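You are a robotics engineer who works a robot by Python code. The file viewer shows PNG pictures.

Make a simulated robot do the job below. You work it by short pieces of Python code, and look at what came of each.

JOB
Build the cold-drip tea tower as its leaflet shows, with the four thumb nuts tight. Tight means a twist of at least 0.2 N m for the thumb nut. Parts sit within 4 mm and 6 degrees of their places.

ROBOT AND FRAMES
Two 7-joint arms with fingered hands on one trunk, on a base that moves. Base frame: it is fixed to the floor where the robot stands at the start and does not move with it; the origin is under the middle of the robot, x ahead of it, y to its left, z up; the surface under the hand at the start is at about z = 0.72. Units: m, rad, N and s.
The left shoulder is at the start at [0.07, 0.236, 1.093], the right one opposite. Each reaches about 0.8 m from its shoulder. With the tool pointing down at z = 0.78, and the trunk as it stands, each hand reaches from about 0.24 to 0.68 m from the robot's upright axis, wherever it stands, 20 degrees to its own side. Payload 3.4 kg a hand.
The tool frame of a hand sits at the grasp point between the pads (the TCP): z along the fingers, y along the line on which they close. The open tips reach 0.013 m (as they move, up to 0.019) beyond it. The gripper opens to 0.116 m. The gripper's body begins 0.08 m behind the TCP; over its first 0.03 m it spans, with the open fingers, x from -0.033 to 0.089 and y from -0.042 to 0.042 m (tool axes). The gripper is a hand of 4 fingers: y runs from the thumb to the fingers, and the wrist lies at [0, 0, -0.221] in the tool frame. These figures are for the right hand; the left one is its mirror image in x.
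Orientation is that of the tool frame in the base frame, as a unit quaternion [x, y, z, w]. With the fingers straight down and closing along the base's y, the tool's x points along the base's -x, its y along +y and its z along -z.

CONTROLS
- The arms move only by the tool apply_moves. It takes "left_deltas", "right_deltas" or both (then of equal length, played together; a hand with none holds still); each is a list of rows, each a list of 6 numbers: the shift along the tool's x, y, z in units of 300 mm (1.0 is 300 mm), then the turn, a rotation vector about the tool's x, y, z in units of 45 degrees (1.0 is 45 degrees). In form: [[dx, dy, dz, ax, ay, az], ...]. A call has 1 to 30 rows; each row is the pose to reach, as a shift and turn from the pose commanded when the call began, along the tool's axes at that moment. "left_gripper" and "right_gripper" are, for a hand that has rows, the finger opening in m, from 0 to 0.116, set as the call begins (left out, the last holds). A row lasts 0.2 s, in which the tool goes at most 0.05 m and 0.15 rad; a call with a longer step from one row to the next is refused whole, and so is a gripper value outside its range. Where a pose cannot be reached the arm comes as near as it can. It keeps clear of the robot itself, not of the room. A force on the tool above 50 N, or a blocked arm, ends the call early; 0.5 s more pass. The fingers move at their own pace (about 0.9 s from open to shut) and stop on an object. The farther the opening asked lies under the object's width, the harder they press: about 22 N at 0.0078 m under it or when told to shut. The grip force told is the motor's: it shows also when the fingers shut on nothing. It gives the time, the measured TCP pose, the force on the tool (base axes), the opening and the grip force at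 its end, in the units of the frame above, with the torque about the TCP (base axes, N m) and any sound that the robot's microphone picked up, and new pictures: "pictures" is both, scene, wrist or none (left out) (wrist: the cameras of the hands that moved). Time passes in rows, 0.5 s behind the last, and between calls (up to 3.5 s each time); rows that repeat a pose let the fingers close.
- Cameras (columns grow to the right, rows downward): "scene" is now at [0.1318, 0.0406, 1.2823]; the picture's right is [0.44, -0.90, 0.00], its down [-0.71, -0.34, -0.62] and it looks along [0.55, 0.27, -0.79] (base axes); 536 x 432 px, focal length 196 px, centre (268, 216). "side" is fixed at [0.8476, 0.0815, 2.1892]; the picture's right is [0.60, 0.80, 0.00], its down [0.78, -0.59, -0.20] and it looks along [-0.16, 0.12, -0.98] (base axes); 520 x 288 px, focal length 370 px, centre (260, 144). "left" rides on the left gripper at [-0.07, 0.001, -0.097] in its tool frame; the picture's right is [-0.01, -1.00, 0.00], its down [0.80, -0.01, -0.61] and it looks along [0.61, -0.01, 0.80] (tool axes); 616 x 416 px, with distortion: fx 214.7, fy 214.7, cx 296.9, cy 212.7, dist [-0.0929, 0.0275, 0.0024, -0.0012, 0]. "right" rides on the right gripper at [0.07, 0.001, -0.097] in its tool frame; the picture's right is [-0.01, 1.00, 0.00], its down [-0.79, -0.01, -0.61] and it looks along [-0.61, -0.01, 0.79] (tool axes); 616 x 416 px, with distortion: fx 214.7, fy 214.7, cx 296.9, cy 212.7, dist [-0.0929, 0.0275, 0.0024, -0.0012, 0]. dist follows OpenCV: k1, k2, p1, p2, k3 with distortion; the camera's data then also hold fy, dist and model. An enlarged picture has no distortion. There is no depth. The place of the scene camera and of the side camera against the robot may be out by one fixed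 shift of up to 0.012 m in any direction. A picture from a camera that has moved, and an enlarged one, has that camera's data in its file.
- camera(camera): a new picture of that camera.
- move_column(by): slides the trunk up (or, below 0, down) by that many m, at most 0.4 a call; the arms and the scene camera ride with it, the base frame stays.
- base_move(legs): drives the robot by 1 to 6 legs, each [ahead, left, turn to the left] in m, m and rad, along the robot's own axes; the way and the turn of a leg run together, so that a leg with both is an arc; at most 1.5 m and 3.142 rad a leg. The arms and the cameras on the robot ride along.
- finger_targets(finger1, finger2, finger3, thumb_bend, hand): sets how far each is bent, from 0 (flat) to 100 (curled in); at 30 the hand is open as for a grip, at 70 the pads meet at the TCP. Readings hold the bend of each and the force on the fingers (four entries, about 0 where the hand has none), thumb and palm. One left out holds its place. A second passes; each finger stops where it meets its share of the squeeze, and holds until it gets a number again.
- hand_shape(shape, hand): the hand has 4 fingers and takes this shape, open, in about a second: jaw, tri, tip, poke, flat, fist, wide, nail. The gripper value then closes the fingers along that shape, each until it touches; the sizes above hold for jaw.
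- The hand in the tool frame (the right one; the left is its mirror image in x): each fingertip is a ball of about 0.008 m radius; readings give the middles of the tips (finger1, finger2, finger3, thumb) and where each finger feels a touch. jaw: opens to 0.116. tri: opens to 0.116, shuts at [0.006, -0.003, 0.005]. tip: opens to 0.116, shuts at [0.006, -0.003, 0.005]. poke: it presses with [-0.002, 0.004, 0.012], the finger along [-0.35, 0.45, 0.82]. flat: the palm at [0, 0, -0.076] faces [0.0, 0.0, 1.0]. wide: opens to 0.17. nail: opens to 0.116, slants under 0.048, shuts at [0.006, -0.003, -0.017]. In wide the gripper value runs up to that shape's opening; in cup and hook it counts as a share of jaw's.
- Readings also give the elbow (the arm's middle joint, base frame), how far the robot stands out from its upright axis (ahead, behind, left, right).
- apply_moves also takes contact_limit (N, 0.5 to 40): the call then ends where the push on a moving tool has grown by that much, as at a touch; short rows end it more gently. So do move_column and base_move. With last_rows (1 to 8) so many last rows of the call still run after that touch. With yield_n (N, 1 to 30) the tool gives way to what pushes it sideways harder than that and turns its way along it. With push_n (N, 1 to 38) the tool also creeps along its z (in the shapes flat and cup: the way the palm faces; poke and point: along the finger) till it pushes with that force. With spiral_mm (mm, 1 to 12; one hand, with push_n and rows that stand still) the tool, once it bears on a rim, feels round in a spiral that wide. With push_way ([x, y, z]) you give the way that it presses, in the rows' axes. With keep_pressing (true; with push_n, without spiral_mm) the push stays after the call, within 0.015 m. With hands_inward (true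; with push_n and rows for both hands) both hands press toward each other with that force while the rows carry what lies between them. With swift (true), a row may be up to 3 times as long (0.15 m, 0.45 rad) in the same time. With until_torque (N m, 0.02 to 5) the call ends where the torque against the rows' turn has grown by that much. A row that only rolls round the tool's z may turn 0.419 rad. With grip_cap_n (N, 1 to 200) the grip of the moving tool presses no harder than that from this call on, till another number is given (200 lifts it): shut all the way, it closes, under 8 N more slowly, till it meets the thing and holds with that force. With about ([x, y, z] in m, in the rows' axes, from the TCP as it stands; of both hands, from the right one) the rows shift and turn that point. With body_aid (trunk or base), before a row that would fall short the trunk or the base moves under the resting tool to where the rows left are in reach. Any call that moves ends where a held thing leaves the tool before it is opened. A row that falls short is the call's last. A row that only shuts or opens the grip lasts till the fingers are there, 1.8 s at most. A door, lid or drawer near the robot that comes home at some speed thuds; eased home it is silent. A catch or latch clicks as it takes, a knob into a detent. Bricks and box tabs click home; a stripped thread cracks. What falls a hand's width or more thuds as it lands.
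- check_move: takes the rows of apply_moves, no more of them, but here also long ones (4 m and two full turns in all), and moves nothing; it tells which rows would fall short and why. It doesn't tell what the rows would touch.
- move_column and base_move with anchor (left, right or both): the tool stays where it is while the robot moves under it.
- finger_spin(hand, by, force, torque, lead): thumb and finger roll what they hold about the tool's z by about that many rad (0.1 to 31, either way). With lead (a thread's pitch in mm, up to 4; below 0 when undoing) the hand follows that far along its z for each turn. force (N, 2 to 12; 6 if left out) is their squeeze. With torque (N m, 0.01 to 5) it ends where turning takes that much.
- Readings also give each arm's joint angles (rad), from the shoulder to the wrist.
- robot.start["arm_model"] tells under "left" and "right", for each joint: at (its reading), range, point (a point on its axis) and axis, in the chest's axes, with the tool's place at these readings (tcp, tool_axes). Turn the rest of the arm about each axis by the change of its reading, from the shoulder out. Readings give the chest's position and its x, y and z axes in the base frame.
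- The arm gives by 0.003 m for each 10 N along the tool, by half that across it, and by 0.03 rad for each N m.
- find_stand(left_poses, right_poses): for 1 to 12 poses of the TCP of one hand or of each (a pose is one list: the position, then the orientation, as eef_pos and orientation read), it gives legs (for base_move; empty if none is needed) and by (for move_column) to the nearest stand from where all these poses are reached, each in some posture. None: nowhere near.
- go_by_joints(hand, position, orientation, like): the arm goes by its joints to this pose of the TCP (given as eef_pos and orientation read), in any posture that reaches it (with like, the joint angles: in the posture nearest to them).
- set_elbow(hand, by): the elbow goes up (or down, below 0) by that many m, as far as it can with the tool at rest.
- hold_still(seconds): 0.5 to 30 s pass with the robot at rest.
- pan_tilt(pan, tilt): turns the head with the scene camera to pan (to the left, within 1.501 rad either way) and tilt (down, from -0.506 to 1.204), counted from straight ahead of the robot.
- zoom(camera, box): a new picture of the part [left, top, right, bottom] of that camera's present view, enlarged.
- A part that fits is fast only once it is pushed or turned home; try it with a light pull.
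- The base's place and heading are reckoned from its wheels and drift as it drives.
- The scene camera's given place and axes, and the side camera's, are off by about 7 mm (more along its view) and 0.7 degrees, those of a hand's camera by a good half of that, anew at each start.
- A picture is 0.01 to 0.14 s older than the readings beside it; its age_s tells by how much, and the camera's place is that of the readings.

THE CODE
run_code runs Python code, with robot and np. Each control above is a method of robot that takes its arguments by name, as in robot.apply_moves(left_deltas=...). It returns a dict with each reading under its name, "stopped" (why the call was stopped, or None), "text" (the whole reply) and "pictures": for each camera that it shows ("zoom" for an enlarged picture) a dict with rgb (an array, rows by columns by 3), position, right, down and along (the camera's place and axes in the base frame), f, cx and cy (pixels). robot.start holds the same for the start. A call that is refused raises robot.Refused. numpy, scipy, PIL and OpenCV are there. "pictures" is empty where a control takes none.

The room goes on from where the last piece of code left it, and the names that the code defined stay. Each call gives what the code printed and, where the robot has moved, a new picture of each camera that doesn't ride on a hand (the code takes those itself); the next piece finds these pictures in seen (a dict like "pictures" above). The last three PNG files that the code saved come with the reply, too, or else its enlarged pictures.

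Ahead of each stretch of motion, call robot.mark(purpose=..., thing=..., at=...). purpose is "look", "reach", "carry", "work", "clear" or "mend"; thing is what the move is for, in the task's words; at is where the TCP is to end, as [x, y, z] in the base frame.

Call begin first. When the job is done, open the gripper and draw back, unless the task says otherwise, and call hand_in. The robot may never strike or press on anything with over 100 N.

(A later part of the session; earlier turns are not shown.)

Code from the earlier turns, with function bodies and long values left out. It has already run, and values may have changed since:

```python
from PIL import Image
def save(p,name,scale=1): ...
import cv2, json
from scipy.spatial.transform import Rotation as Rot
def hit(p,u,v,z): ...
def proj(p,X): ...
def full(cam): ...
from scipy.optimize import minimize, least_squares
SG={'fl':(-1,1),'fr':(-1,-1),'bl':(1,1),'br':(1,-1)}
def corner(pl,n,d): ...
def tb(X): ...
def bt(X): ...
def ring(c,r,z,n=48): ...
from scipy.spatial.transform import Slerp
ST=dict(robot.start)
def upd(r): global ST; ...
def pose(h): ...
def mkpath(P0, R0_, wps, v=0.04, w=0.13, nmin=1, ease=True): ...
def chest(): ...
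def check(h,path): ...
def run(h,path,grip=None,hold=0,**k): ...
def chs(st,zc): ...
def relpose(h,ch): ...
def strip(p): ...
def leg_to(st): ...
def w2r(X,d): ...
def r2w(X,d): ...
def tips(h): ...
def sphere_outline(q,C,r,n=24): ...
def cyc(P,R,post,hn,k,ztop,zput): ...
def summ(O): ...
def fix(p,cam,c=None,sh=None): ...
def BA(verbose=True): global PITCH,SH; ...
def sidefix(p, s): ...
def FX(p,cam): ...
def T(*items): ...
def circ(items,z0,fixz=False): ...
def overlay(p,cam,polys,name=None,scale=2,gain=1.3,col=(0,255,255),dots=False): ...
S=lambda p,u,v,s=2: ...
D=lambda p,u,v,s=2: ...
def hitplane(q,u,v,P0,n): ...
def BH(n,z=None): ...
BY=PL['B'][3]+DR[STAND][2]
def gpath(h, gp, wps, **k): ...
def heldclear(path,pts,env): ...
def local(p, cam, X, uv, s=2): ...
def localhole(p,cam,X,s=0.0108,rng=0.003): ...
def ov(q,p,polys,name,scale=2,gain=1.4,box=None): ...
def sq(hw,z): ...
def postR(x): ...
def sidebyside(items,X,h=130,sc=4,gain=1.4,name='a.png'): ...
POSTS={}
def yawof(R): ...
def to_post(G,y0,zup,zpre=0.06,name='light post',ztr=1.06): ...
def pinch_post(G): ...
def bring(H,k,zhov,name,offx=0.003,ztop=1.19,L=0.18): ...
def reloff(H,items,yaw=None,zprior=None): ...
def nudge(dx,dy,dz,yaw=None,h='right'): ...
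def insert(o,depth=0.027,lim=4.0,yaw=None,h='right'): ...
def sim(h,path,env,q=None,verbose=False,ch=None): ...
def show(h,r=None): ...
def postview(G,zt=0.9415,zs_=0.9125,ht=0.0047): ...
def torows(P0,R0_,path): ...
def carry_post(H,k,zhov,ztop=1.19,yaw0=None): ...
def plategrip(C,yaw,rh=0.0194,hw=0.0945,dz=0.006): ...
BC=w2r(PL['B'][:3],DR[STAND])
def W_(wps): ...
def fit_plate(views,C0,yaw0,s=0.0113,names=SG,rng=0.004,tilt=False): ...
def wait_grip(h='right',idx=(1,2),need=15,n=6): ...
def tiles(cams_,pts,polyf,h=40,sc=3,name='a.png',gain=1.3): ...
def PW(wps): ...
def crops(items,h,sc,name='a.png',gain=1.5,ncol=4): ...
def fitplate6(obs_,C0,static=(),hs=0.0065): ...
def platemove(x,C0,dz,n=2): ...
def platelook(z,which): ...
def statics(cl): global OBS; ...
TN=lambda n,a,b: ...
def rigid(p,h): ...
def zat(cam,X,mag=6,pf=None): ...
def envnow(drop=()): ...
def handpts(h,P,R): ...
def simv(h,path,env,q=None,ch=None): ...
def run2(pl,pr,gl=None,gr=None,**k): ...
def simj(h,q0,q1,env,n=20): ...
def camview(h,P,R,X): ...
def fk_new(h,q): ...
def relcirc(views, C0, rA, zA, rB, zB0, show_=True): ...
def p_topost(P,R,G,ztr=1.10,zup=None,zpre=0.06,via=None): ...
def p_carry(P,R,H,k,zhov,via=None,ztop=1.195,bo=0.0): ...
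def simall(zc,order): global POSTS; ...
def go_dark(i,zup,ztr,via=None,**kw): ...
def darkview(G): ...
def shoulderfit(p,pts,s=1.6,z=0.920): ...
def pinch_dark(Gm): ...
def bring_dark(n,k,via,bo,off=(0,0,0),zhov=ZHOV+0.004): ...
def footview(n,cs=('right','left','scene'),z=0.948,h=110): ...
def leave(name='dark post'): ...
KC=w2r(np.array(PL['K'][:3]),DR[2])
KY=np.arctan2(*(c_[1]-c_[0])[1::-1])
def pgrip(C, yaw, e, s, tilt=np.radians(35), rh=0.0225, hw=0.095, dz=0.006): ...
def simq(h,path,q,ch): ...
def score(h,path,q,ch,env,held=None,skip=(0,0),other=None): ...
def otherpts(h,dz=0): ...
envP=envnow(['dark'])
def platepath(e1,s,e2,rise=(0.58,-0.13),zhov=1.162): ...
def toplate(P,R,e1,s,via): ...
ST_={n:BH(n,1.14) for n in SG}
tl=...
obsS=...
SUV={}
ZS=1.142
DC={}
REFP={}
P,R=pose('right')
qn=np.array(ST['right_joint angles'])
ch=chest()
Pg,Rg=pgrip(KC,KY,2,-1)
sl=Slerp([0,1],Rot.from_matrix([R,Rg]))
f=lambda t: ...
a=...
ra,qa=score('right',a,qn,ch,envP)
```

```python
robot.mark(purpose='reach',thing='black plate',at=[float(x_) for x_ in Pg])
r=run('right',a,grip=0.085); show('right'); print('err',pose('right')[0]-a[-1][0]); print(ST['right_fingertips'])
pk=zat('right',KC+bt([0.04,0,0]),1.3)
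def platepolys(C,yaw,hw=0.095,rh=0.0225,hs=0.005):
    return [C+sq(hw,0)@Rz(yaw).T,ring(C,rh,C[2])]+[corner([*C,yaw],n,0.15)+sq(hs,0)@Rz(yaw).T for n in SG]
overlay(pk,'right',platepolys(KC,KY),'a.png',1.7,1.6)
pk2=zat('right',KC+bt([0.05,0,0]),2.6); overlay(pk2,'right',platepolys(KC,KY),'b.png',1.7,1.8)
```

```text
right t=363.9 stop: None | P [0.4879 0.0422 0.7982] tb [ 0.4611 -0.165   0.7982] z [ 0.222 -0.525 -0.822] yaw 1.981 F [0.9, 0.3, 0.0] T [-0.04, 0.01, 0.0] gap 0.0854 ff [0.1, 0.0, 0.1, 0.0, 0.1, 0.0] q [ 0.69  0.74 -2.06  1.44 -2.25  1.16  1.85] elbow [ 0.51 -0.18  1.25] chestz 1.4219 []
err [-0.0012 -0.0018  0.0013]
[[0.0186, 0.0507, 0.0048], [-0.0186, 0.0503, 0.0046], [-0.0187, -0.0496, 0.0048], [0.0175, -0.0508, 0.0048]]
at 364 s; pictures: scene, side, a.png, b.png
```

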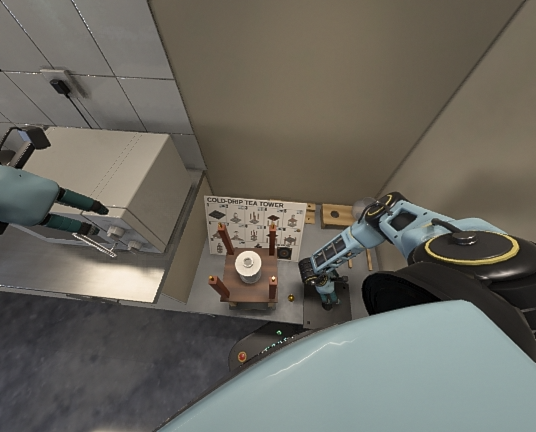

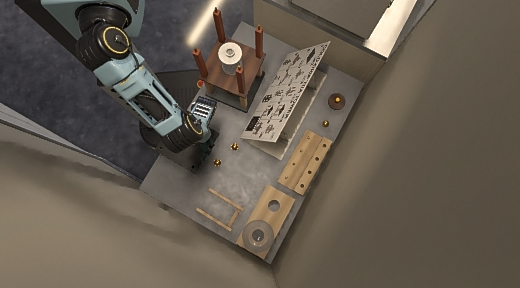

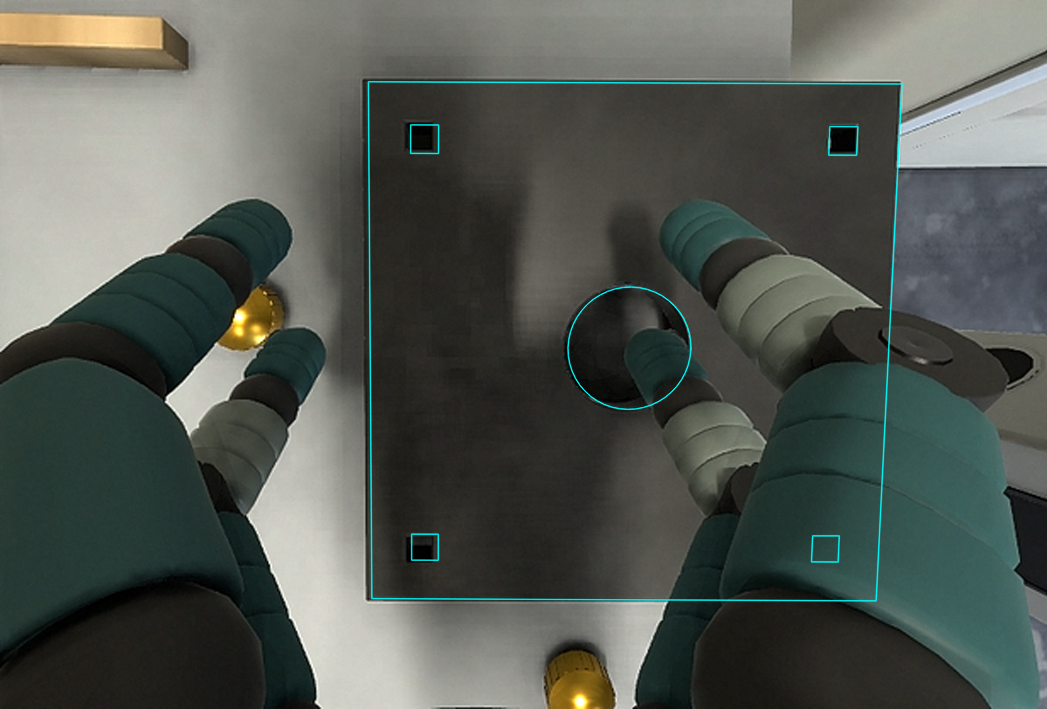

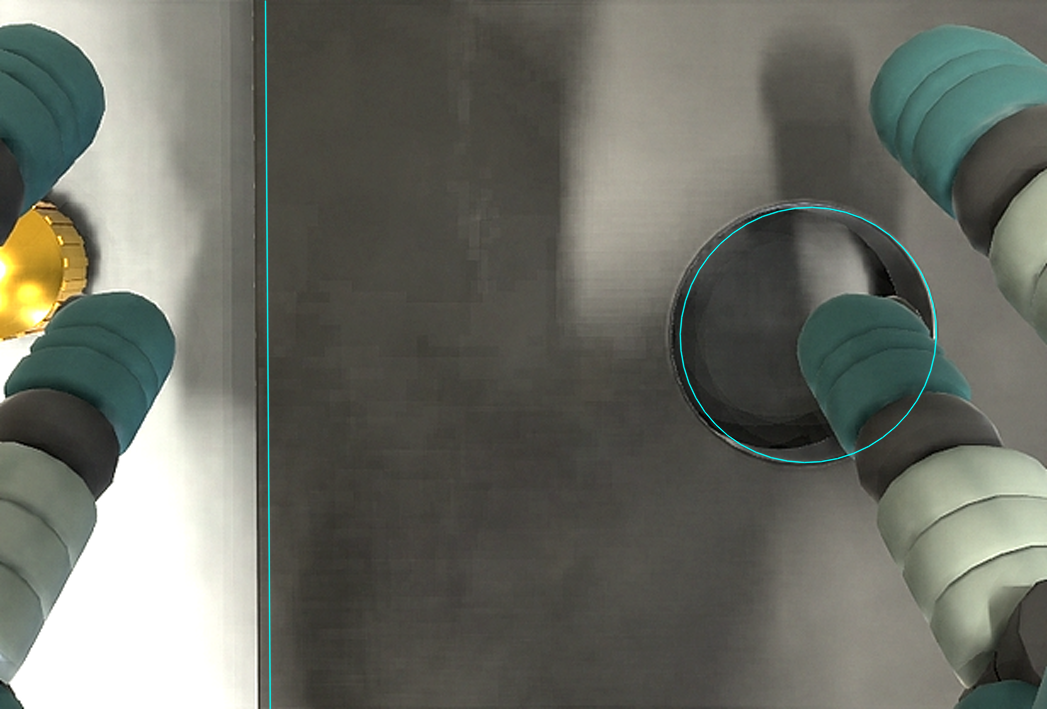

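```python
qk=FX(pk,'right')
ob={'br':(421,137),'fr':(843,140),'bl':(421,549)}
rr=least_squares(lambda y:np.concatenate([proj(qk,corner(y,n,0.15))-np.array(uv)/1.7 for n,uv in ob.items()]),np.r_[KC,KY],x_scale=0.01); print(rr.x-np.r_[KC,KY],rr.fun.round(1))
KC2=rr.x[:3].copy(); KY2=rr.x[3]
Pg,Rg=pgrip(KC2,KY2,2,-1,rh=0.023,dz=0.0062)
P,R=pose('right'); print(Pg-P)
r=run('right',[(Pg+[0,0,z],Rg) for z in (0.028,0.016,0.008,0.003,0.0)],contact_limit=5); show('right'); print('err',pose('right')[0]-Pg)
pk3=zat('right',KC+bt([0.05,0,0]),1.3); save(pk3,'a.png',1.7)
if not ST['stopped']:
    P,R=pose('right'); r=run('right',[(P,R)]*2,grip=0.0); ok=wait_grip(); show('right'); print(ST['right_fingertips'],ST.get('right_touch'))
    pk4=zat('right',KC+bt([0.05,0,0]),1.3); save(pk4,'b.png',1.7)
```

```text
[ 0.0012  0.0005  0.0013 -0.0016] [-0.   0.2  0.1 -0.1 -0.1 -0.1]
[ 0.0027  0.0023 -0.0402]
right t=366.1 stop: None | P [0.4909 0.0469 0.7573] tb [ 0.4658 -0.162   0.7573] z [ 0.226 -0.533 -0.815] yaw 1.965 F [-0.4, 0.5, -0.4] T [-0.05, 0.0, 0.0] gap 0.0854 ff [0.0, 0.1, 0.0, 0.0, 0.1, 0.0] q [ 0.6   0.6  -2.03  1.16 -2.2   1.08  1.78] elbow [ 0.49 -0.16  1.22] chestz 1.4219 []
err [ 0.0003  0.0024 -0.0007]
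right t=371.4 stop: None | P [0.4907 0.0469 0.7572] tb [ 0.4656 -0.1619  0.7572] z [ 0.228 -0.531 -0.816] yaw 1.968 F [-0.1, -0.3, -0.7] T [-0.01, 0.01, -0.01] gap 0.019 ff [0.1, 19.1, 19.0, 0.0, 0.0, 0.0] q [ 0.6   0.6  -2.03  1.16 -2.2   1.08  1.78] elbow [ 0.49 -0.16  1.22] chestz 1.4219 []
[[0.0192, 0.0066, 0.0046], [-0.019, 0.0427, 0.0051], [-0.0191, -0.0393, 0.0047], [0.0187, -0.0031, 0.0031]] [None, [-0.0191, 0.0375, 0.0049], [-0.0187, -0.0348, 0.0049], None]
at 373 s; pictures: scene, side, a.png, b.png
```

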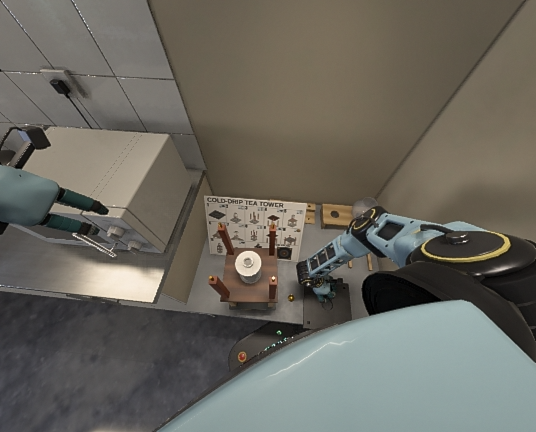

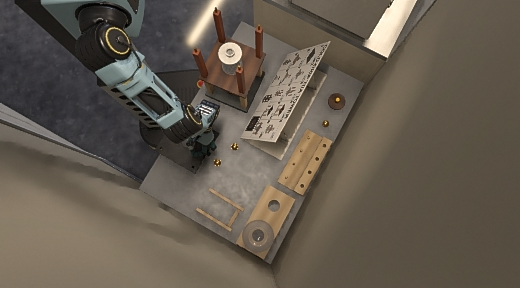

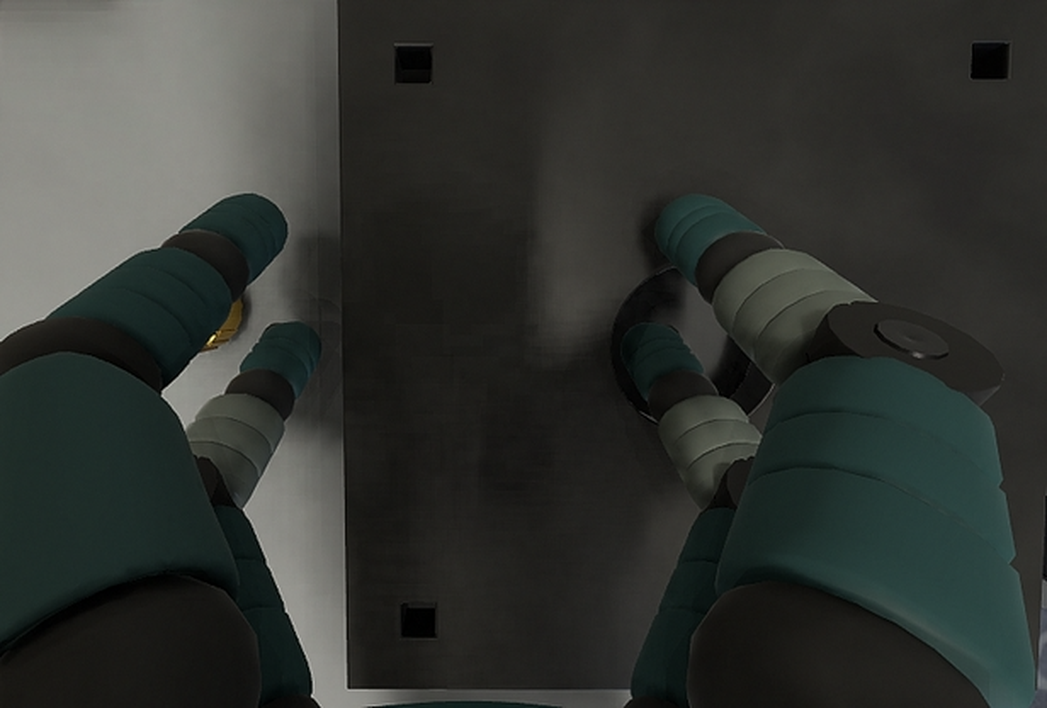

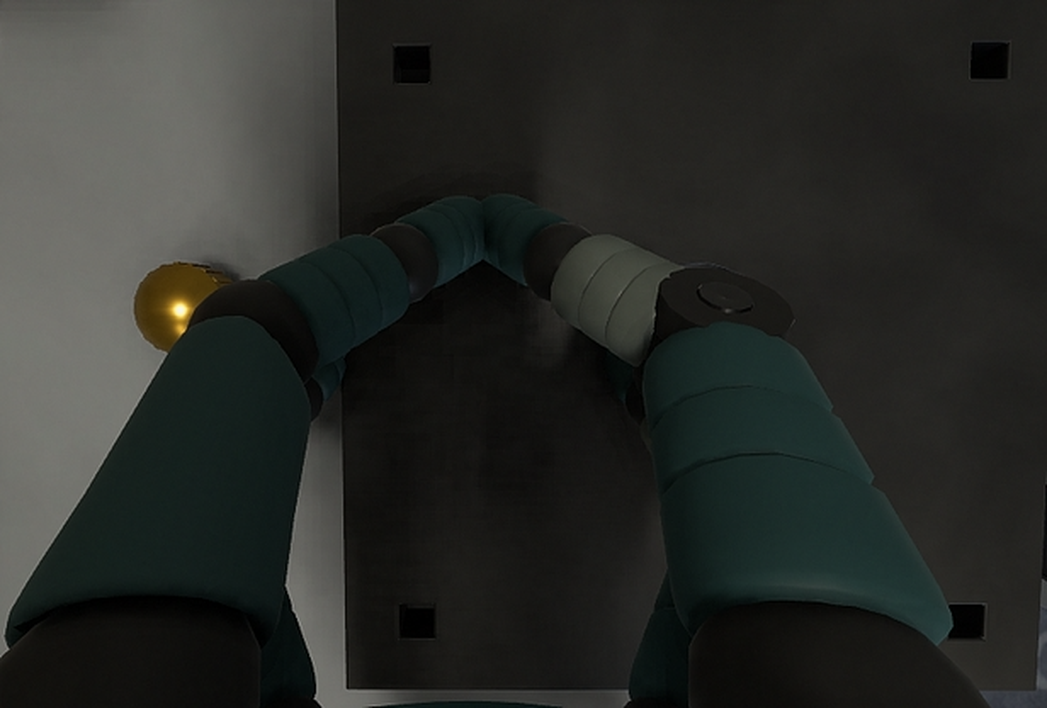

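```python
robot.mark(purpose='carry',thing='black plate',at=[float(x_) for x_ in pgrip(np.r_[BC[:2],1.129],BY,3,-1)[0]])
P,R=pose('right')
r=run('right',[(P+[0,0,z],R) for z in (0.003,0.009,0.018,0.03,0.04)]); show('right'); print(ST['right_fingertips'],ST.get('right_touch'))
Cn=KC2+[0,0,0.04]
pk5=zat('right',Cn+bt([0.03,0,0]),1.15); overlay(pk5,'right',platepolys(Cn,KY2),'a.png',1.7,2.0)
```

```text
right t=374.7 stop: None | P [0.4917 0.0451 0.7961] tb [ 0.4657 -0.164   0.7961] z [ 0.232 -0.529 -0.816] yaw 1.966 F [0.4, 0.4, -2.6] T [0.05, -0.15, 0.01] gap 0.019 ff [0.0, 19.5, 19.4, 0.1, 0.0, 0.1] q [ 0.68  0.73 -2.04  1.41 -2.25  1.17  1.85] elbow [ 0.51 -0.18  1.25] chestz 1.4219 []
[[0.0192, 0.0066, 0.0046], [-0.019, 0.0427, 0.0051], [-0.0191, -0.0393, 0.0047], [0.0187, -0.0031, 0.0031]] [None, [-0.0189, 0.0363, 0.0048], [-0.0189, -0.0348, 0.0046], None]
at 376 s; pictures: scene, side, a.png
```

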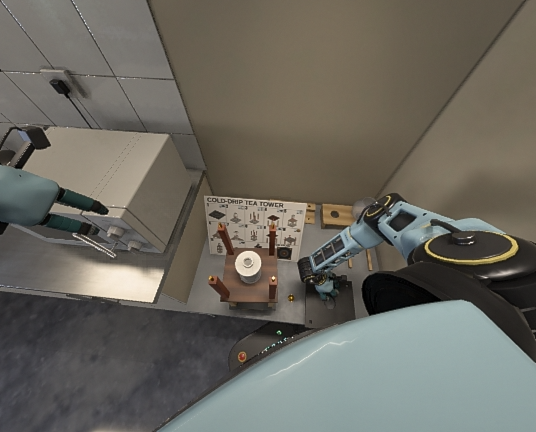

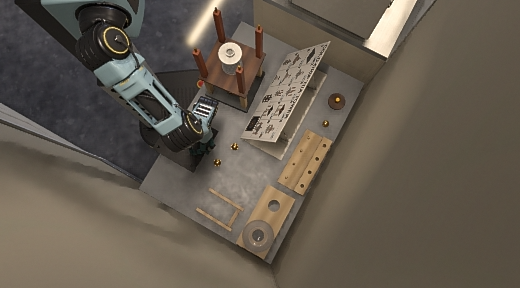

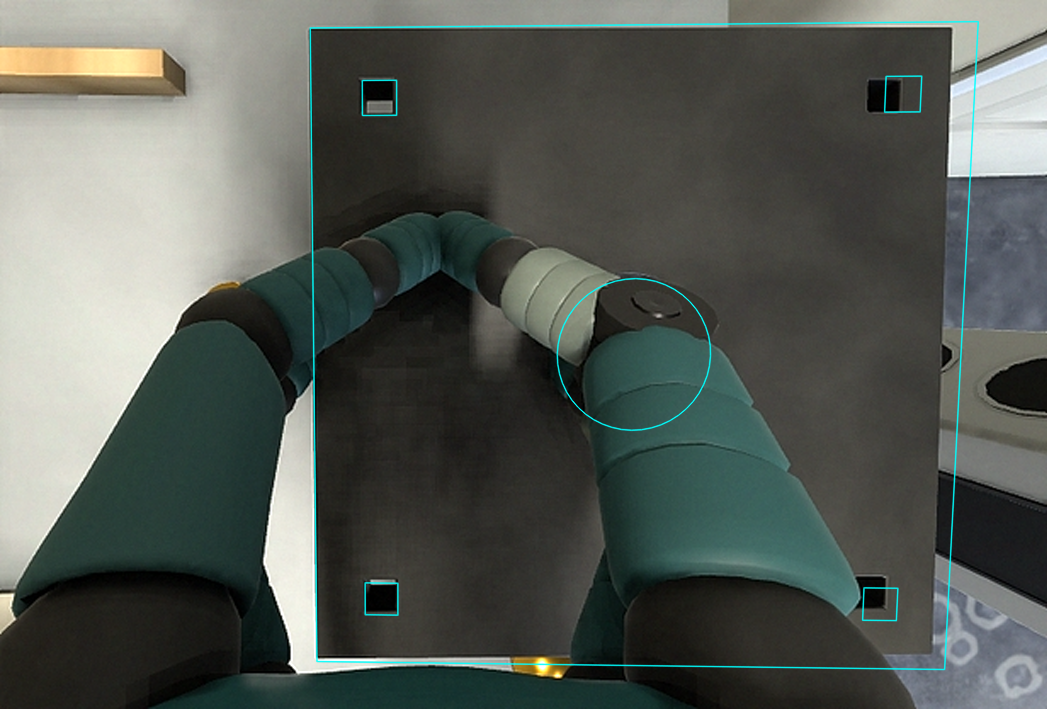

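```python
def plate_in_tool(p,pts,C0,yaw0,s=1.7):
    q=FX(p,'right')
    def f(y):
        Rp=Rot.from_rotvec(y[3:6]).as_matrix()@Rz(yaw0)
        return np.concatenate([proj(q,y[:3]+Rp@np.r_[np.array(SG[n])*(0.075 if k=='h' else y[6]),0])-np.array(uv)/s for (k,n),uv in pts.items()]+[[(y[6]-0.095)/0.001]])
    r=least_squares(f,np.r_[C0,0,0,0,0.095],x_scale=0.01); y=r.x; print('shift',(y[:3]-C0).round(4),'rot',y[3:6].round(4),'hw',y[6].round(4),r.fun.round(1))
    P,R=pose('right'); return R.T@(y[:3]-P),R.T@Rot.from_rotvec(y[3:6]).as_matrix()@Rz(yaw0)
Cl,Rl_=plate_in_tool(pk5,{('c','br'):(311,28),('c','fr'):(952,28),('c','bl'):(318,657),('c','fl'):(932,654),('h','br'):(378,96),('h','fr'):(884,96),('h','bl'):(381,596),('h','fl'):(871,592)},Cn,KY2)
P,R=pose('right'); Rend=Rz(BY+np.pi/2)@Rl_.T; Rst=Rz(KY2)@Rl_.T
dy=BY+np.pi/2-KY2
def wp(C,t): R_=Rz(dy*t)@Rst; return (np.asarray(C)-R_@Cl,R_)
rise=(0.60,-0.125)
wps=[wp(bt([0.44,-0.15,0.85]),0.0),wp(bt([rise[0]-0.07,rise[1]-0.015,0.95]),0.1),wp(bt([rise[0],rise[1],1.09]),0.35),wp(bt([rise[0]-0.005,rise[1]+0.07,1.182]),0.55),wp(bt([0.51,0.09,1.186]),0.85),wp(np.r_[BC[:2],1.18],1),wp(np.r_[BC[:2],1.168],1)]
b=mkpath(P,R,wps,v=0.032,w=0.1)
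held=Cl+np.array([[x_,y_,z_] for x_ in np.linspace(-.095,.095,7) for y_ in np.linspace(-.095,.095,7) for z_ in (0,-0.012)])@Rl_.T
for n in POSTS: POSTS[n]=1.143
envC=envnow(['dark'])
rb,qb=score('right',b,np.array(ST['right_joint angles']),chest(),envC,held,skip=(0,2),other=otherpts('left')); print(rb,qb.round(2),len(b)); print(heldclear(b,held,envC)); sim('right',b,envC,verbose=True); print(check('right',b))
```

```text
shift [ 0.001  -0.0014 -0.002 ] rot [ 0.0171 -0.0121  0.0034] hw 0.0945 [ 0.   0.2 -0.   0.2 -0.2  0.6  0.  -0.1  0.  -0.1  0.2 -0.3  0.1 -0.6 -0.2  0.  -0.5]
{'arm': 0.044, 'hand': 0.049, 'mar': 0.044, 'self': 0.075, 'err': 0.0, 'heldenv': 0.028, 'heldarm': 0.098, 'other': 0.093} [ 1.52  0.21 -1.76  2.12 -2.12  1.91  0.83] 28
{'table': 0.066, 'leaflet': 0.078, 'post_fl': 0.013, 'post_bl': 0.013, 'post_fr': 0.013, 'post_br': 0.013}
0 [ 0.72  0.79 -2.04  1.49 -2.24  1.2   1.84] E [ 0.52 -0.19  1.25] arm 0.070 tower11 hand 0.075 tower0 err 0.000 self 0.126
5 [ 1.03  1.06 -2.    1.79 -2.18  1.43  1.55] E [ 0.55 -0.23  1.33] arm 0.048 post_br11 hand 0.053 post_br0 err 0.000 self 0.156
10 [ 1.34  1.26 -1.93  2.06 -2.22  1.66  1.11] E [ 0.54 -0.26  1.39] arm 0.079 post_br11 hand 0.084 post_br0 err 0.000 self 0.171
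15 [ 1.57  1.19 -1.79  2.27 -2.12  1.89  0.82] E [ 0.56 -0.24  1.42] arm 0.124 rightwall5 hand 0.107 post_br6 err 0.000 self 0.167
20 [ 1.56  0.74 -1.74  2.29 -2.08  1.94  0.86] E [ 0.59 -0.13  1.42] arm 0.187 post_fr11 hand 0.060 post_br8 err 0.000 self 0.131
25 [ 1.53  0.24 -1.72  2.13 -2.07  1.96  0.86] E [0.56 0.01 1.41] arm 0.174 post_fl11 hand 0.073 post_fl7 err 0.000 self 0.082
27 [ 1.52  0.21 -1.76  2.12 -2.12  1.91  0.83] E [0.56 0.02 1.4 ] arm 0.160 post_fl11 hand 0.056 post_fl7 err 0.000 self 0.075
MIN arm 0.044 hand 0.049 jointmargin 0.04
every row is in reach
at 378 s; pictures: scene, side
```

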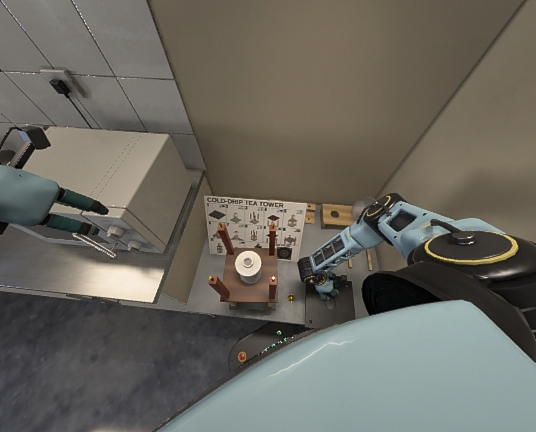

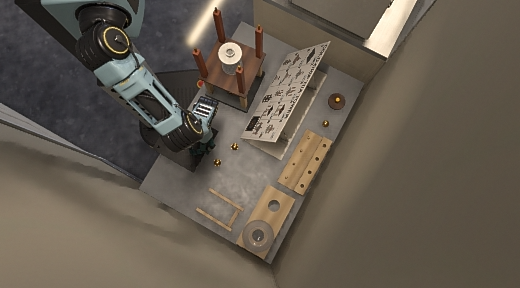

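```python
wps=[wp(bt([0.44,-0.15,0.85]),0.0),wp(bt([rise[0]-0.07,rise[1]-0.02,0.95]),0.1),wp(bt([rise[0],rise[1]-0.005,1.09]),0.35),wp(bt([rise[0]-0.005,rise[1]+0.055,1.179]),0.55),wp(bt([0.51,0.09,1.18]),0.85),wp(np.r_[BC[:2],1.175],1),wp(np.r_[BC[:2],1.168],1)]
b=mkpath(P,R,wps,v=0.032,w=0.1)
rb,qb=score('right',b,np.array(ST['right_joint angles']),chest(),envC,held,skip=(0,2),other=otherpts('left')); print(rb,len(b))
if rb['heldenv']>0.018 and rb['arm']>0.035:
    r=run('right',b); show('right'); print('err',pose('right')[0]-b[-1][0], Rot.from_matrix(pose('right')[1]@b[-1][1].T).as_rotvec())
    Ch=np.r_[BC[:2],1.168]
    pk6=zat('right',Ch+bt([0,0.03,0]),1.15); overlay(pk6,'right',platepolys(Ch,BY,hw=0.0945),'a.png',1.7,1.6)
    g=platelook(1.168,[('side','fl'),('side','bl'),('side','fr'),('side','br'),('left','fl'),('left','bl'),('left','fr'),('left','br'),('scene','fl'),('scene','bl'),('scene','fr'),('scene','br')]); import shutil; shutil.copy('a.png','b.png')
    overlay(pk6,'right',platepolys(Ch,BY,hw=0.0945),'a.png',1.7,1.6); save(full('left'),'c.png',1.6)
```

```text
{'arm': 0.049, 'hand': 0.054, 'mar': 0.046, 'self': 0.075, 'err': 0.0, 'heldenv': 0.023, 'heldarm': 0.102, 'other': 0.093} 28
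right t=386.2 stop: None | P [0.3286 0.3953 1.1769] tb [0.4635 0.2223 1.1769] z [ 0.51   0.281 -0.813] yaw -2.638 F [0.5, 0.1, -2.0] T [0.16, 0.05, -0.04] gap 0.0189 ff [0.1, 19.4, 19.3, 0.0, 0.1, 0.1] q [ 1.77  0.14 -1.92  2.12 -1.95  1.7   0.94] elbow [0.55 0.03 1.47] chestz 1.4236 []
err [0.0019 0.0025 0.0009] [ 0.0053  0.0095 -0.0022]
at 397 s; pictures: scene, side, b.png, a.png, c.png
```

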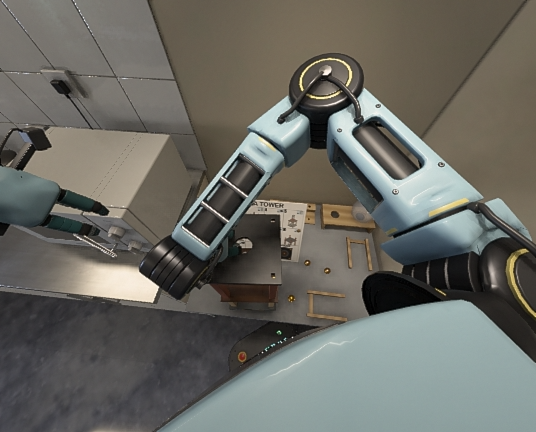

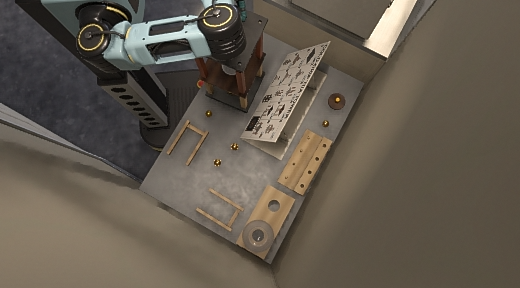

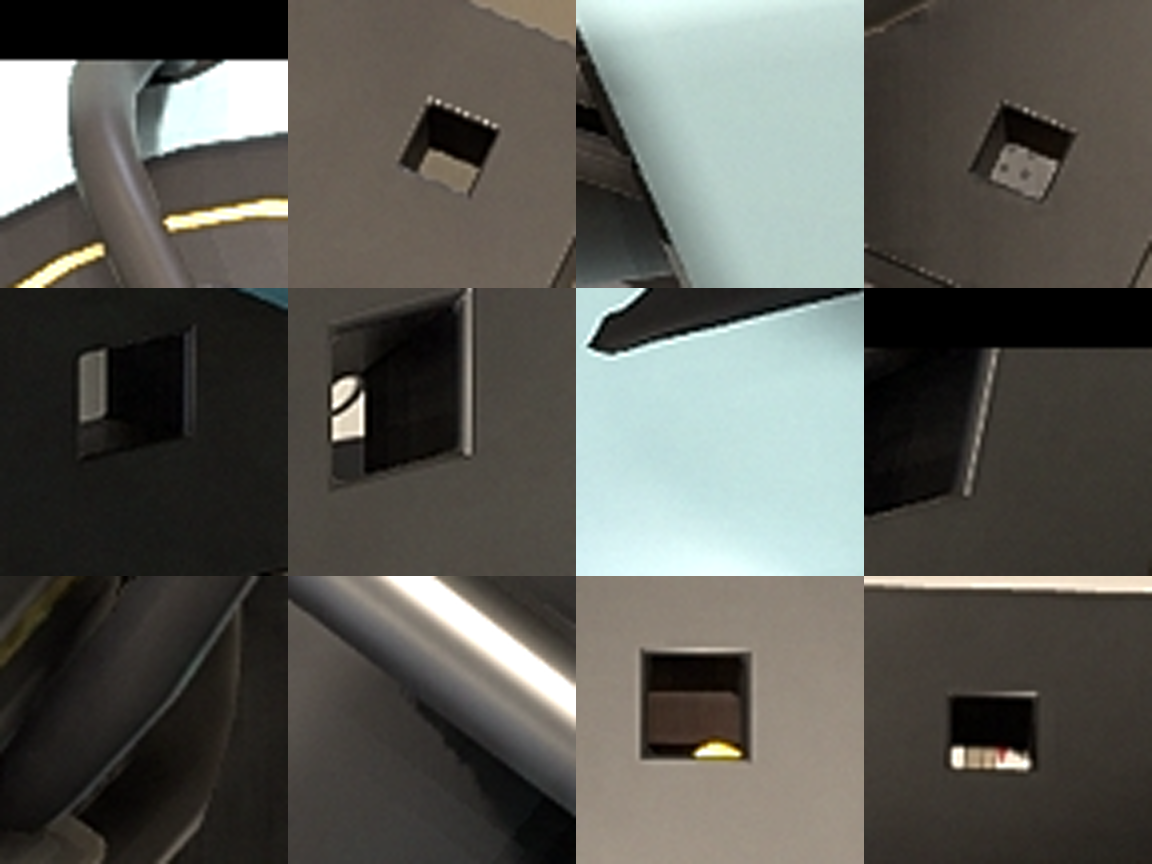

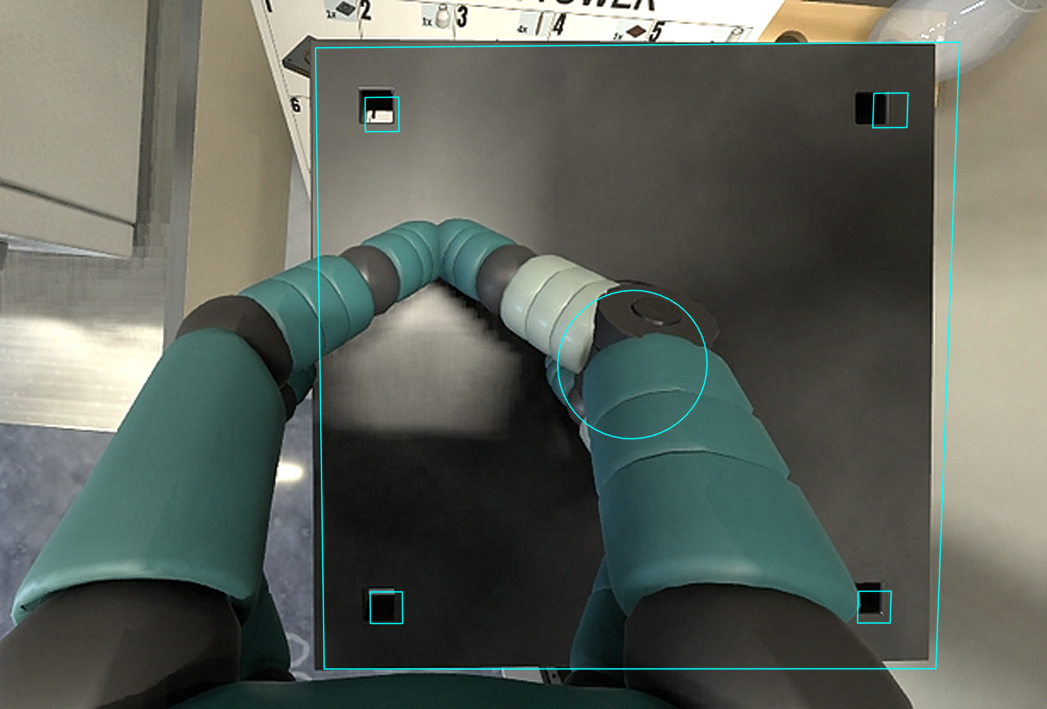

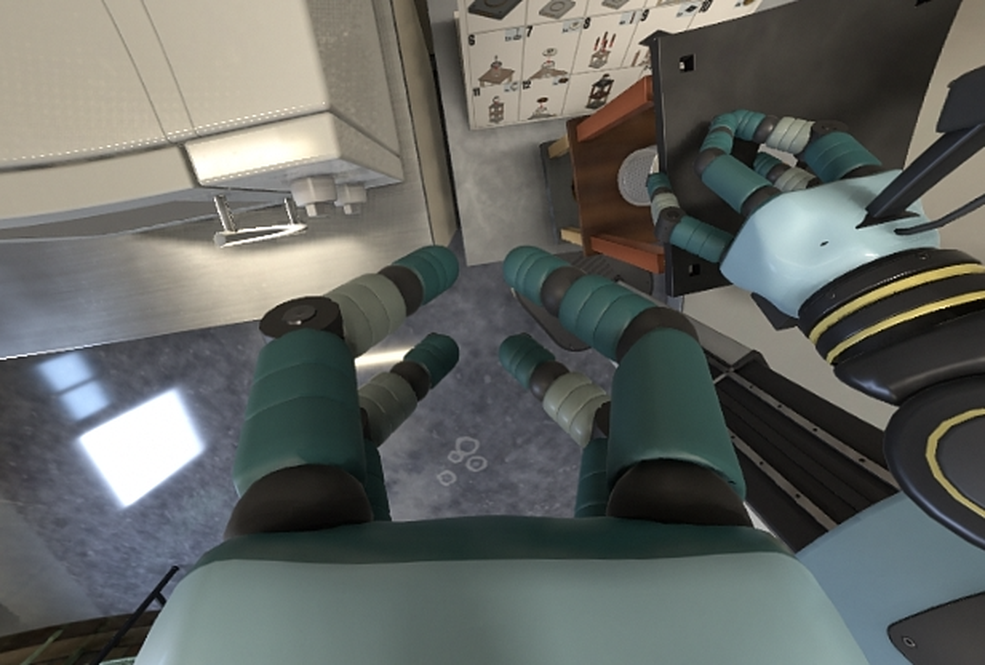

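```python
def gray(p): return cv2.cvtColor(np.asarray(p['rgb']).astype(np.uint8),cv2.COLOR_RGB2GRAY).astype(np.float32)
def qref(p,c):
    q=dict(FX(p,c)); q['position']=np.array(q['position'])+DC.get(c,0); return q
def static_matches(c,which,thr=0.93,nmax=5):
    out=[]
    for i in which:
        p0,X=REFP[c][i]; p1=zat(c,X,4); g0,g1=gray(p0),gray(p1); q0=qref(p0,c); q1=qref(p1,c)
        pts=cv2.goodFeaturesToTrack(g0,25,0.05,50); k=0
        for (a,b) in pts[:,0].astype(int):
            hh=18;ss=14
            Xs=hit(q0,a+0.5,b+0.5,X[2]); a1,b1=np.round(proj(q1,Xs)-0.5).astype(int)
            if min(a,b,a1-ss,b1-ss)<hh+1 or max(a,a1+ss)>g0.shape[1]-hh-2 or max(b,b1+ss)>g0.shape[0]-hh-2: continue
            m=cv2.matchTemplate(g1[b1-hh-ss:b1+hh+ss+1,a1-hh-ss:a1+hh+ss+1],g0[b-hh:b+hh+1,a-hh:a+hh+1],cv2.TM_CCOEFF_NORMED)
            j,i_=np.unravel_index(m.argmax(),m.shape)
            if m.max()<thr or min(i_,j)<1 or max(i_,j)>2*ss-1: continue
            sx=0.5*(m[j,i_-1]-m[j,i_+1])/(m[j,i_-1]-2*m[j,i_]+m[j,i_+1]); sy=0.5*(m[j-1,i_]-m[j+1,i_])/(m[j-1,i_]-2*m[j,i_]+m[j+1,i_])
            out.append((p1,c,np.array([a1-ss+i_+sx+0.5,b1-ss+j+sy+0.5]),Xs)); k+=1
            if k>=nmax: break
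        if k: print(c,i,k,'mean shift px',np.mean([o_[2]-proj(q1,o_[3]) for o_ in out[-k:]],0).round(2))
    return out
def fitK(obs,static,C0):
    cs=['right','left','scene','side']; sig={'right':[.003]*3+[.004]*3,'left':[.0015]*3+[.003]*3,'scene':[.0015]*3+[.002]*3,'side':[.0001]*3+[.00005]*3}
    def cam(p,c,y):
        i=cs.index(c); q=qref(p,c); d=y[6+6*i:12+6*i]; q['position']=q['position']+d[:3]; Rr_=Rot.from_rotvec(d[3:]).as_matrix()
        for k in('right','down','along'): q[k]=Rr_@np.array(q[k])
        return q
    def f(y):
        Rp=Rz(BY)@Rot.from_rotvec(y[3:6]).as_matrix(); C=C0+Rz(BY)@y[:3]; r=[]
        for (p,c,uv),n,hw in obs: r+=list((proj(cam(p,c,y),C+Rp@np.r_[np.array(SG[n])*hw,0])-uv)/0.5)
        for p,c,uv,X in static: r+=list((proj(cam(p,c,y),X)-uv)/0.7)
        for i,c in enumerate(cs): r+=list(y[6+6*i:12+6*i]/sig[c])
        return r
    r=least_squares(f,np.zeros(30),x_scale=0.001,loss='soft_l1'); y=r.x; sd=np.sqrt(np.diag(np.linalg.inv(r.jac.T@r.jac)))
    print('shift',y[:3].round(4),'rot',y[3:6].round(4),'sd',sd[:6].round(4)); print('res',np.round(r.fun[:2*len(obs)],1),'static rms',np.sqrt(np.mean(r.fun[2*len(obs):-24]**2)).round(2)); print(y[6:].reshape(4,6).round(4))
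    Rp=Rot.from_rotvec(y[3:6]).as_matrix()
    for n in SG:
        v=np.r_[np.array(SG[n])*0.075,0]; print(n,(y[:3]+Rp@v-v+[0,0,C0[2]]).round(4))
    return y[:6]
print(np.mean([BH(n) for n in SG],0),BC)
CK=np.mean([BH(n) for n in SG],0); CK[2]=1.168
stat=static_matches('left',[1,2])+static_matches('scene',[1,3,4])
rp=lambda a,b:(pk6,'right',np.array([a,b])/1.7)
obs=[(g(449.5,146.5),'bl',.075),(g(1023,152),'br',.075),(g(135,393.5),'fl',.075),(g(401,389),'bl',.075),(g(696,705),'fr',.075),(g(993.5,731),'br',.075),
 (rp(377,105),'bl',.075),(rp(872,108),'br',.075),(rp(380,604),'fl',.075),(rp(311,39),'bl',.0945),(rp(935,44),'br',.0945),(rp(315,669),'fl',.0945),(rp(928,661),'fr',.0945)]
xk=fitK(obs,stat,CK)
```

```text
[0.3462 0.335  0.7478] [0.3462 0.335  0.7478]
left 1 5 mean shift px [ 2.23 -1.9 ]
left 2 5 mean shift px [1.33 0.15]
scene 1 2 mean shift px [ 0.13 -0.04]
scene 3 5 mean shift px [0.81 0.37]
scene 4 1 mean shift px [0.77 0.19]
shift [ 0.0017  0.0017 -0.0041] rot [ 0.0195  0.0234 -0.0048] sd [0.0002 0.0003 0.0005 0.0032 0.0028 0.0014]
res [-0.4 -0.2  0.   0.1 -0.3 -0.2  0.4  0.1  0.1 -0.5 -0.3  0.3  0.3  0.4 -0.4  0.2 -1.1  0.2  0.3 -0.   0.5  0.  -0.4 -0.   0.4 -1.2] static rms 0.58
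[[-0.0007 -0.0004 -0.0036 -0.0008  0.0016 -0.0017]
 [ 0.0001 -0.0004 -0.0022  0.0017  0.001   0.0005]
 [ 0.0009 -0.0003  0.0005  0.0006  0.001   0.0005]
 [-0.     -0.      0.     -0.      0.      0.    ]]
fl [0.0021 0.0021 1.1671]
fr [0.0013 0.0021 1.1642]
bl [0.002  0.0014 1.1636]
br [0.0013 0.0014 1.1607]
at 403 s; pictures: 857_zoom.png, 859_zoom.png, 861_zoom.png
```

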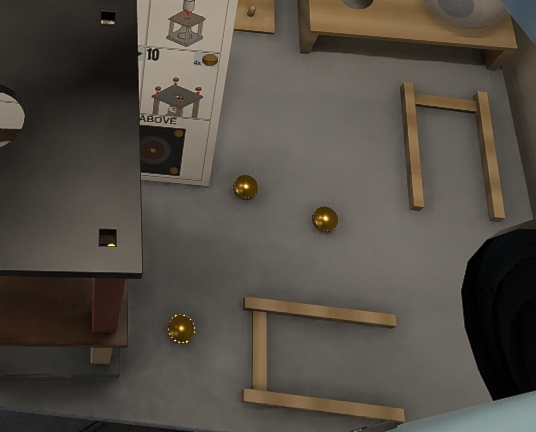

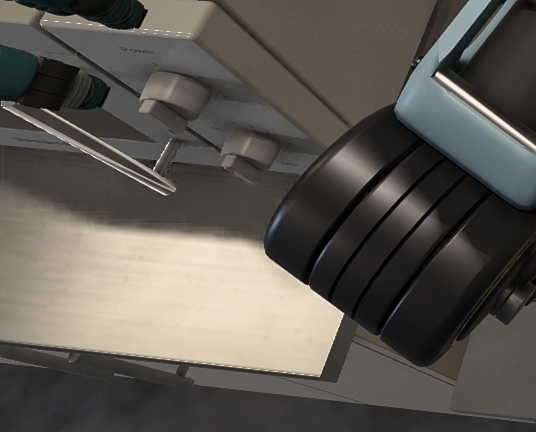

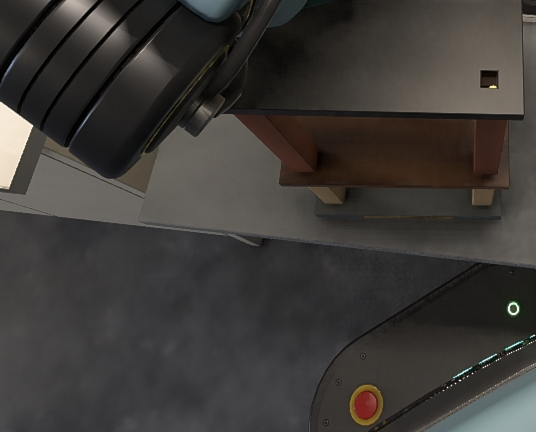

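```python
r=run('right',platemove(xk,CK,-0.006,2)); show('right')
CK[2]=1.158
pk6=zat('right',CK+bt([0,0.03,0]),1.15)
g=platelook(1.158,[('side','bl'),('side','br'),('left','fl'),('left','bl'),('scene','fr'),('scene','br'),('right','bl'),('right','br')]); shutil.copy('a.png','b.png')
overlay(pk6,'right',platepolys(CK,BY,hw=0.0945),'a.png',1.7,1.6)
```

```text
right t=406.0 stop: None | P [0.327  0.3935 1.1696] tb [0.4613 0.2214 1.1696] z [ 0.534  0.275 -0.8  ] yaw -2.621 F [-1.6, -0.1, -1.9] T [0.17, 0.05, 0.02] gap 0.0189 ff [0.0, 19.3, 19.3, 0.0, 0.0, 0.0] q [ 1.76  0.12 -1.95  2.1  -1.96  1.71  0.95] elbow [0.54 0.03 1.47] chestz 1.4235 []
at 413 s; pictures: scene, side, b.png, a.png
```

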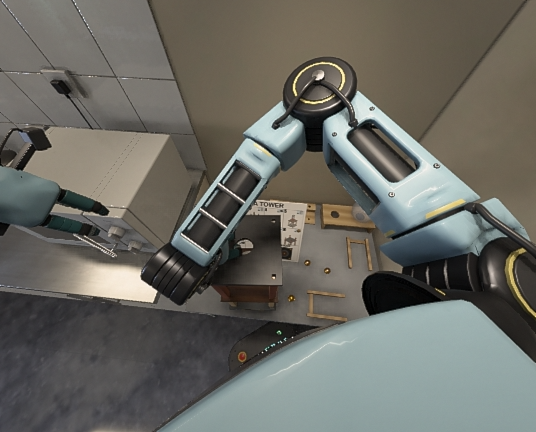

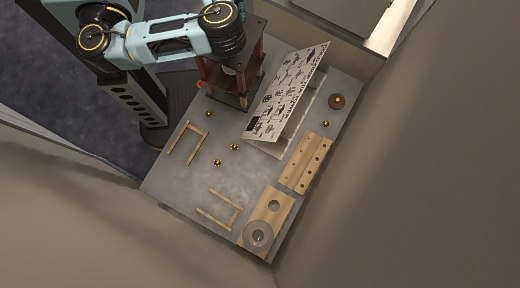

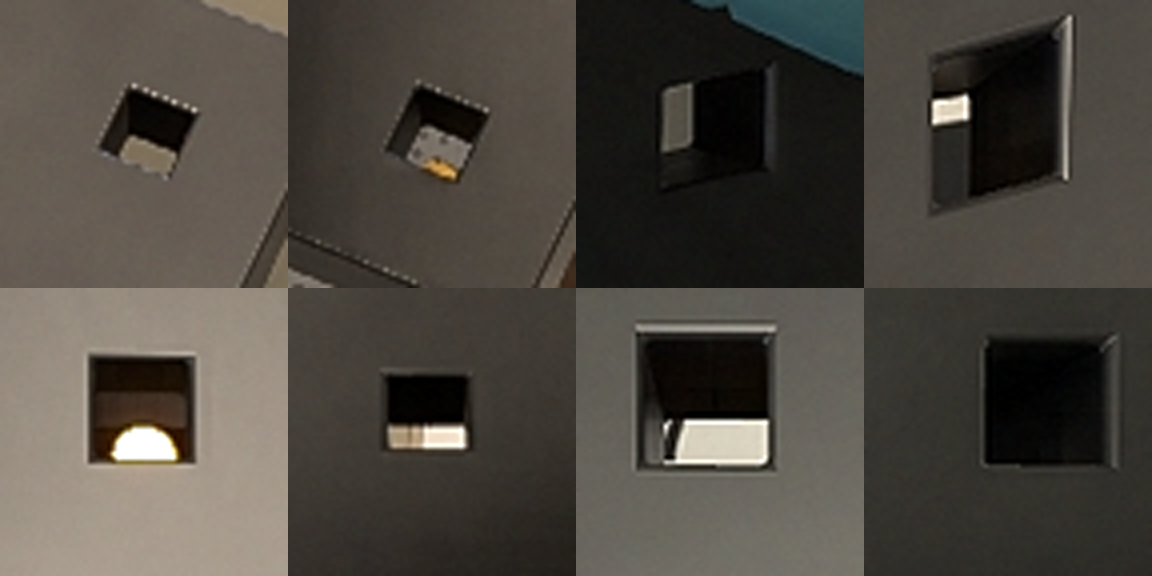

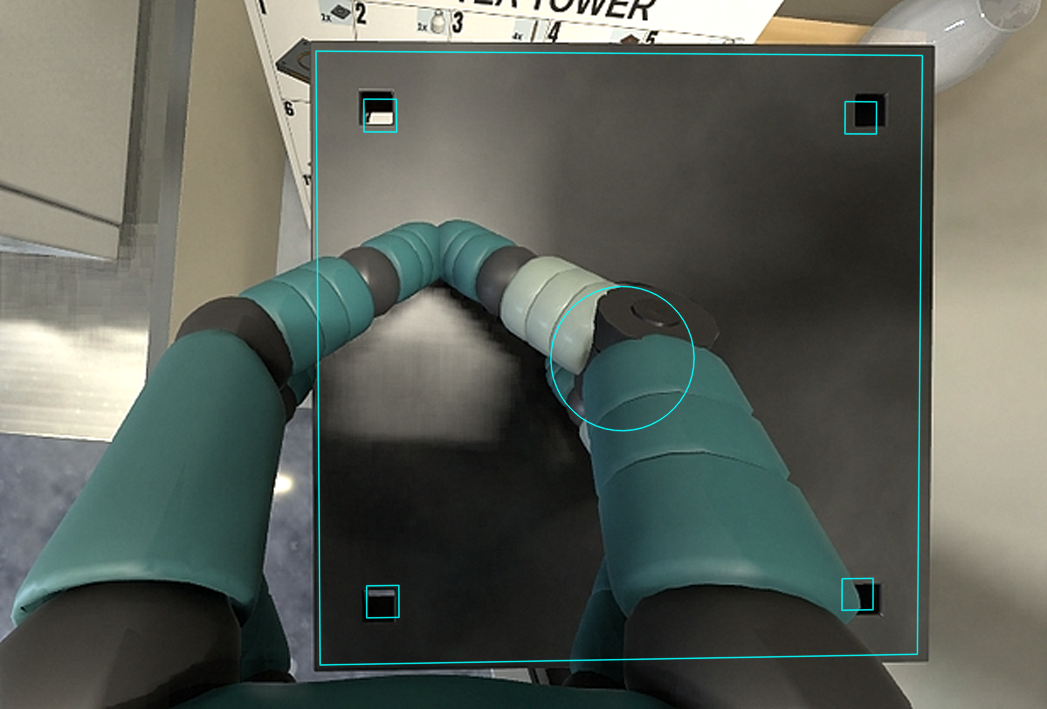

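```python
stat=static_matches('left',[1,2])+static_matches('scene',[1,3])
obs=[(g(149,131),'bl',.075),(g(438,130.5),'br',.075),(g(717,128),'fl',.075),(g(1001,117),'bl',.075),(g(142.5,409),'fr',.075),(g(427,411),'br',.075),
 (rp(377,106),'bl',.075),(rp(871,109),'br',.075),(rp(380,605),'fl',.075),(rp(311,41),'bl',.0945),(rp(934,45),'br',.0945),(rp(315,670),'fl',.0945),(rp(928,661),'fr',.0945)]
xk=fitK(obs,stat,CK)
Image.new('RGB',(8,8)).save('a.png')
```

```text
left 1 5 mean shift px [-0.2  0.3]
left 2 5 mean shift px [-0.6   0.96]
scene 1 2 mean shift px [ 0.13 -0.04]
scene 3 5 mean shift px [0.25 0.16]
shift [0.0008 0.0005 0.0003] rot [-0.0017  0.0018  0.0017] sd [0.0002 0.0003 0.0005 0.0033 0.0029 0.0014]
res [-0.4 -0.6 -0.1  0.1 -0.2 -0.7  0.3  0.4 -0.4 -0.5  0.4  0.1  0.1  0.9 -0.3  0.1 -0.8  0.1  0.2 -0.4  0.3  0.   0.  -0.   0.5 -0.7] static rms 0.36
[[ 0.     -0.0003 -0.0028 -0.0006  0.0018  0.0025]
 [ 0.0011 -0.001  -0.0013  0.0008  0.0005  0.0007]
 [ 0.0008  0.0002  0.0004 -0.0001  0.0008  0.0004]
 [-0.     -0.      0.     -0.      0.      0.    ]]
fl [0.0006 0.0003 1.1583]
fr [0.0009 0.0003 1.1585]
bl [0.0006 0.0006 1.158 ]
br [0.0009 0.0006 1.1583]
at 418 s; pictures: a.png
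```

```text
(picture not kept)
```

```python
insert(xk,depth=0.036,lim=4.0); show('right')
CK[2]=1.129
g=platelook(1.129,[('side','bl'),('side','br'),('left','fl'),('left','bl'),('scene','fr'),('scene','br'),('right','bl'),('right','br')]); shutil.copy('a.png','b.png')
pk6=zat('right',CK+bt([0,0.03,0]),1.15); overlay(pk6,'right',platepolys(CK,BY,hw=0.0945),'a.png',1.7,1.6)
```

```text
stopped in row 10 (right hand): the force on the tool changed by as much as was asked; the commanded pose now lies on the row's line, as far along as the tool got | P [0.3278 0.3919 1.1405] moved [ 0.0008 -0.0016 -0.0291] F [-0.2, 0.1, 1.6] [0.0, 20.2, 20.5, 0.0, 0.0, 0.0]
right t=422.6 stop: stopped in row 10 (right hand): the force on the tool changed by as much as was asked; the commanded pose now lies on the row's line, as far along as the tool got | P [0.3278 0.3919 1.1405] tb [0.4613 0.2196 1.1405] z [ 0.533  0.277 -0.799] yaw -2.620 F [-0.2, 0.1, 1.6] T [0.12, 0.1, -0.05] gap 0.0189 ff [0.0, 20.2, 20.5, 0.0, 0.0, 0.0] q [ 1.71  0.09 -2.01  2.08 -2.02  1.68  0.98] elbow [0.54 0.04 1.45] chestz 1.4234 []
at 430 s; pictures: scene, side, b.png, a.png
```

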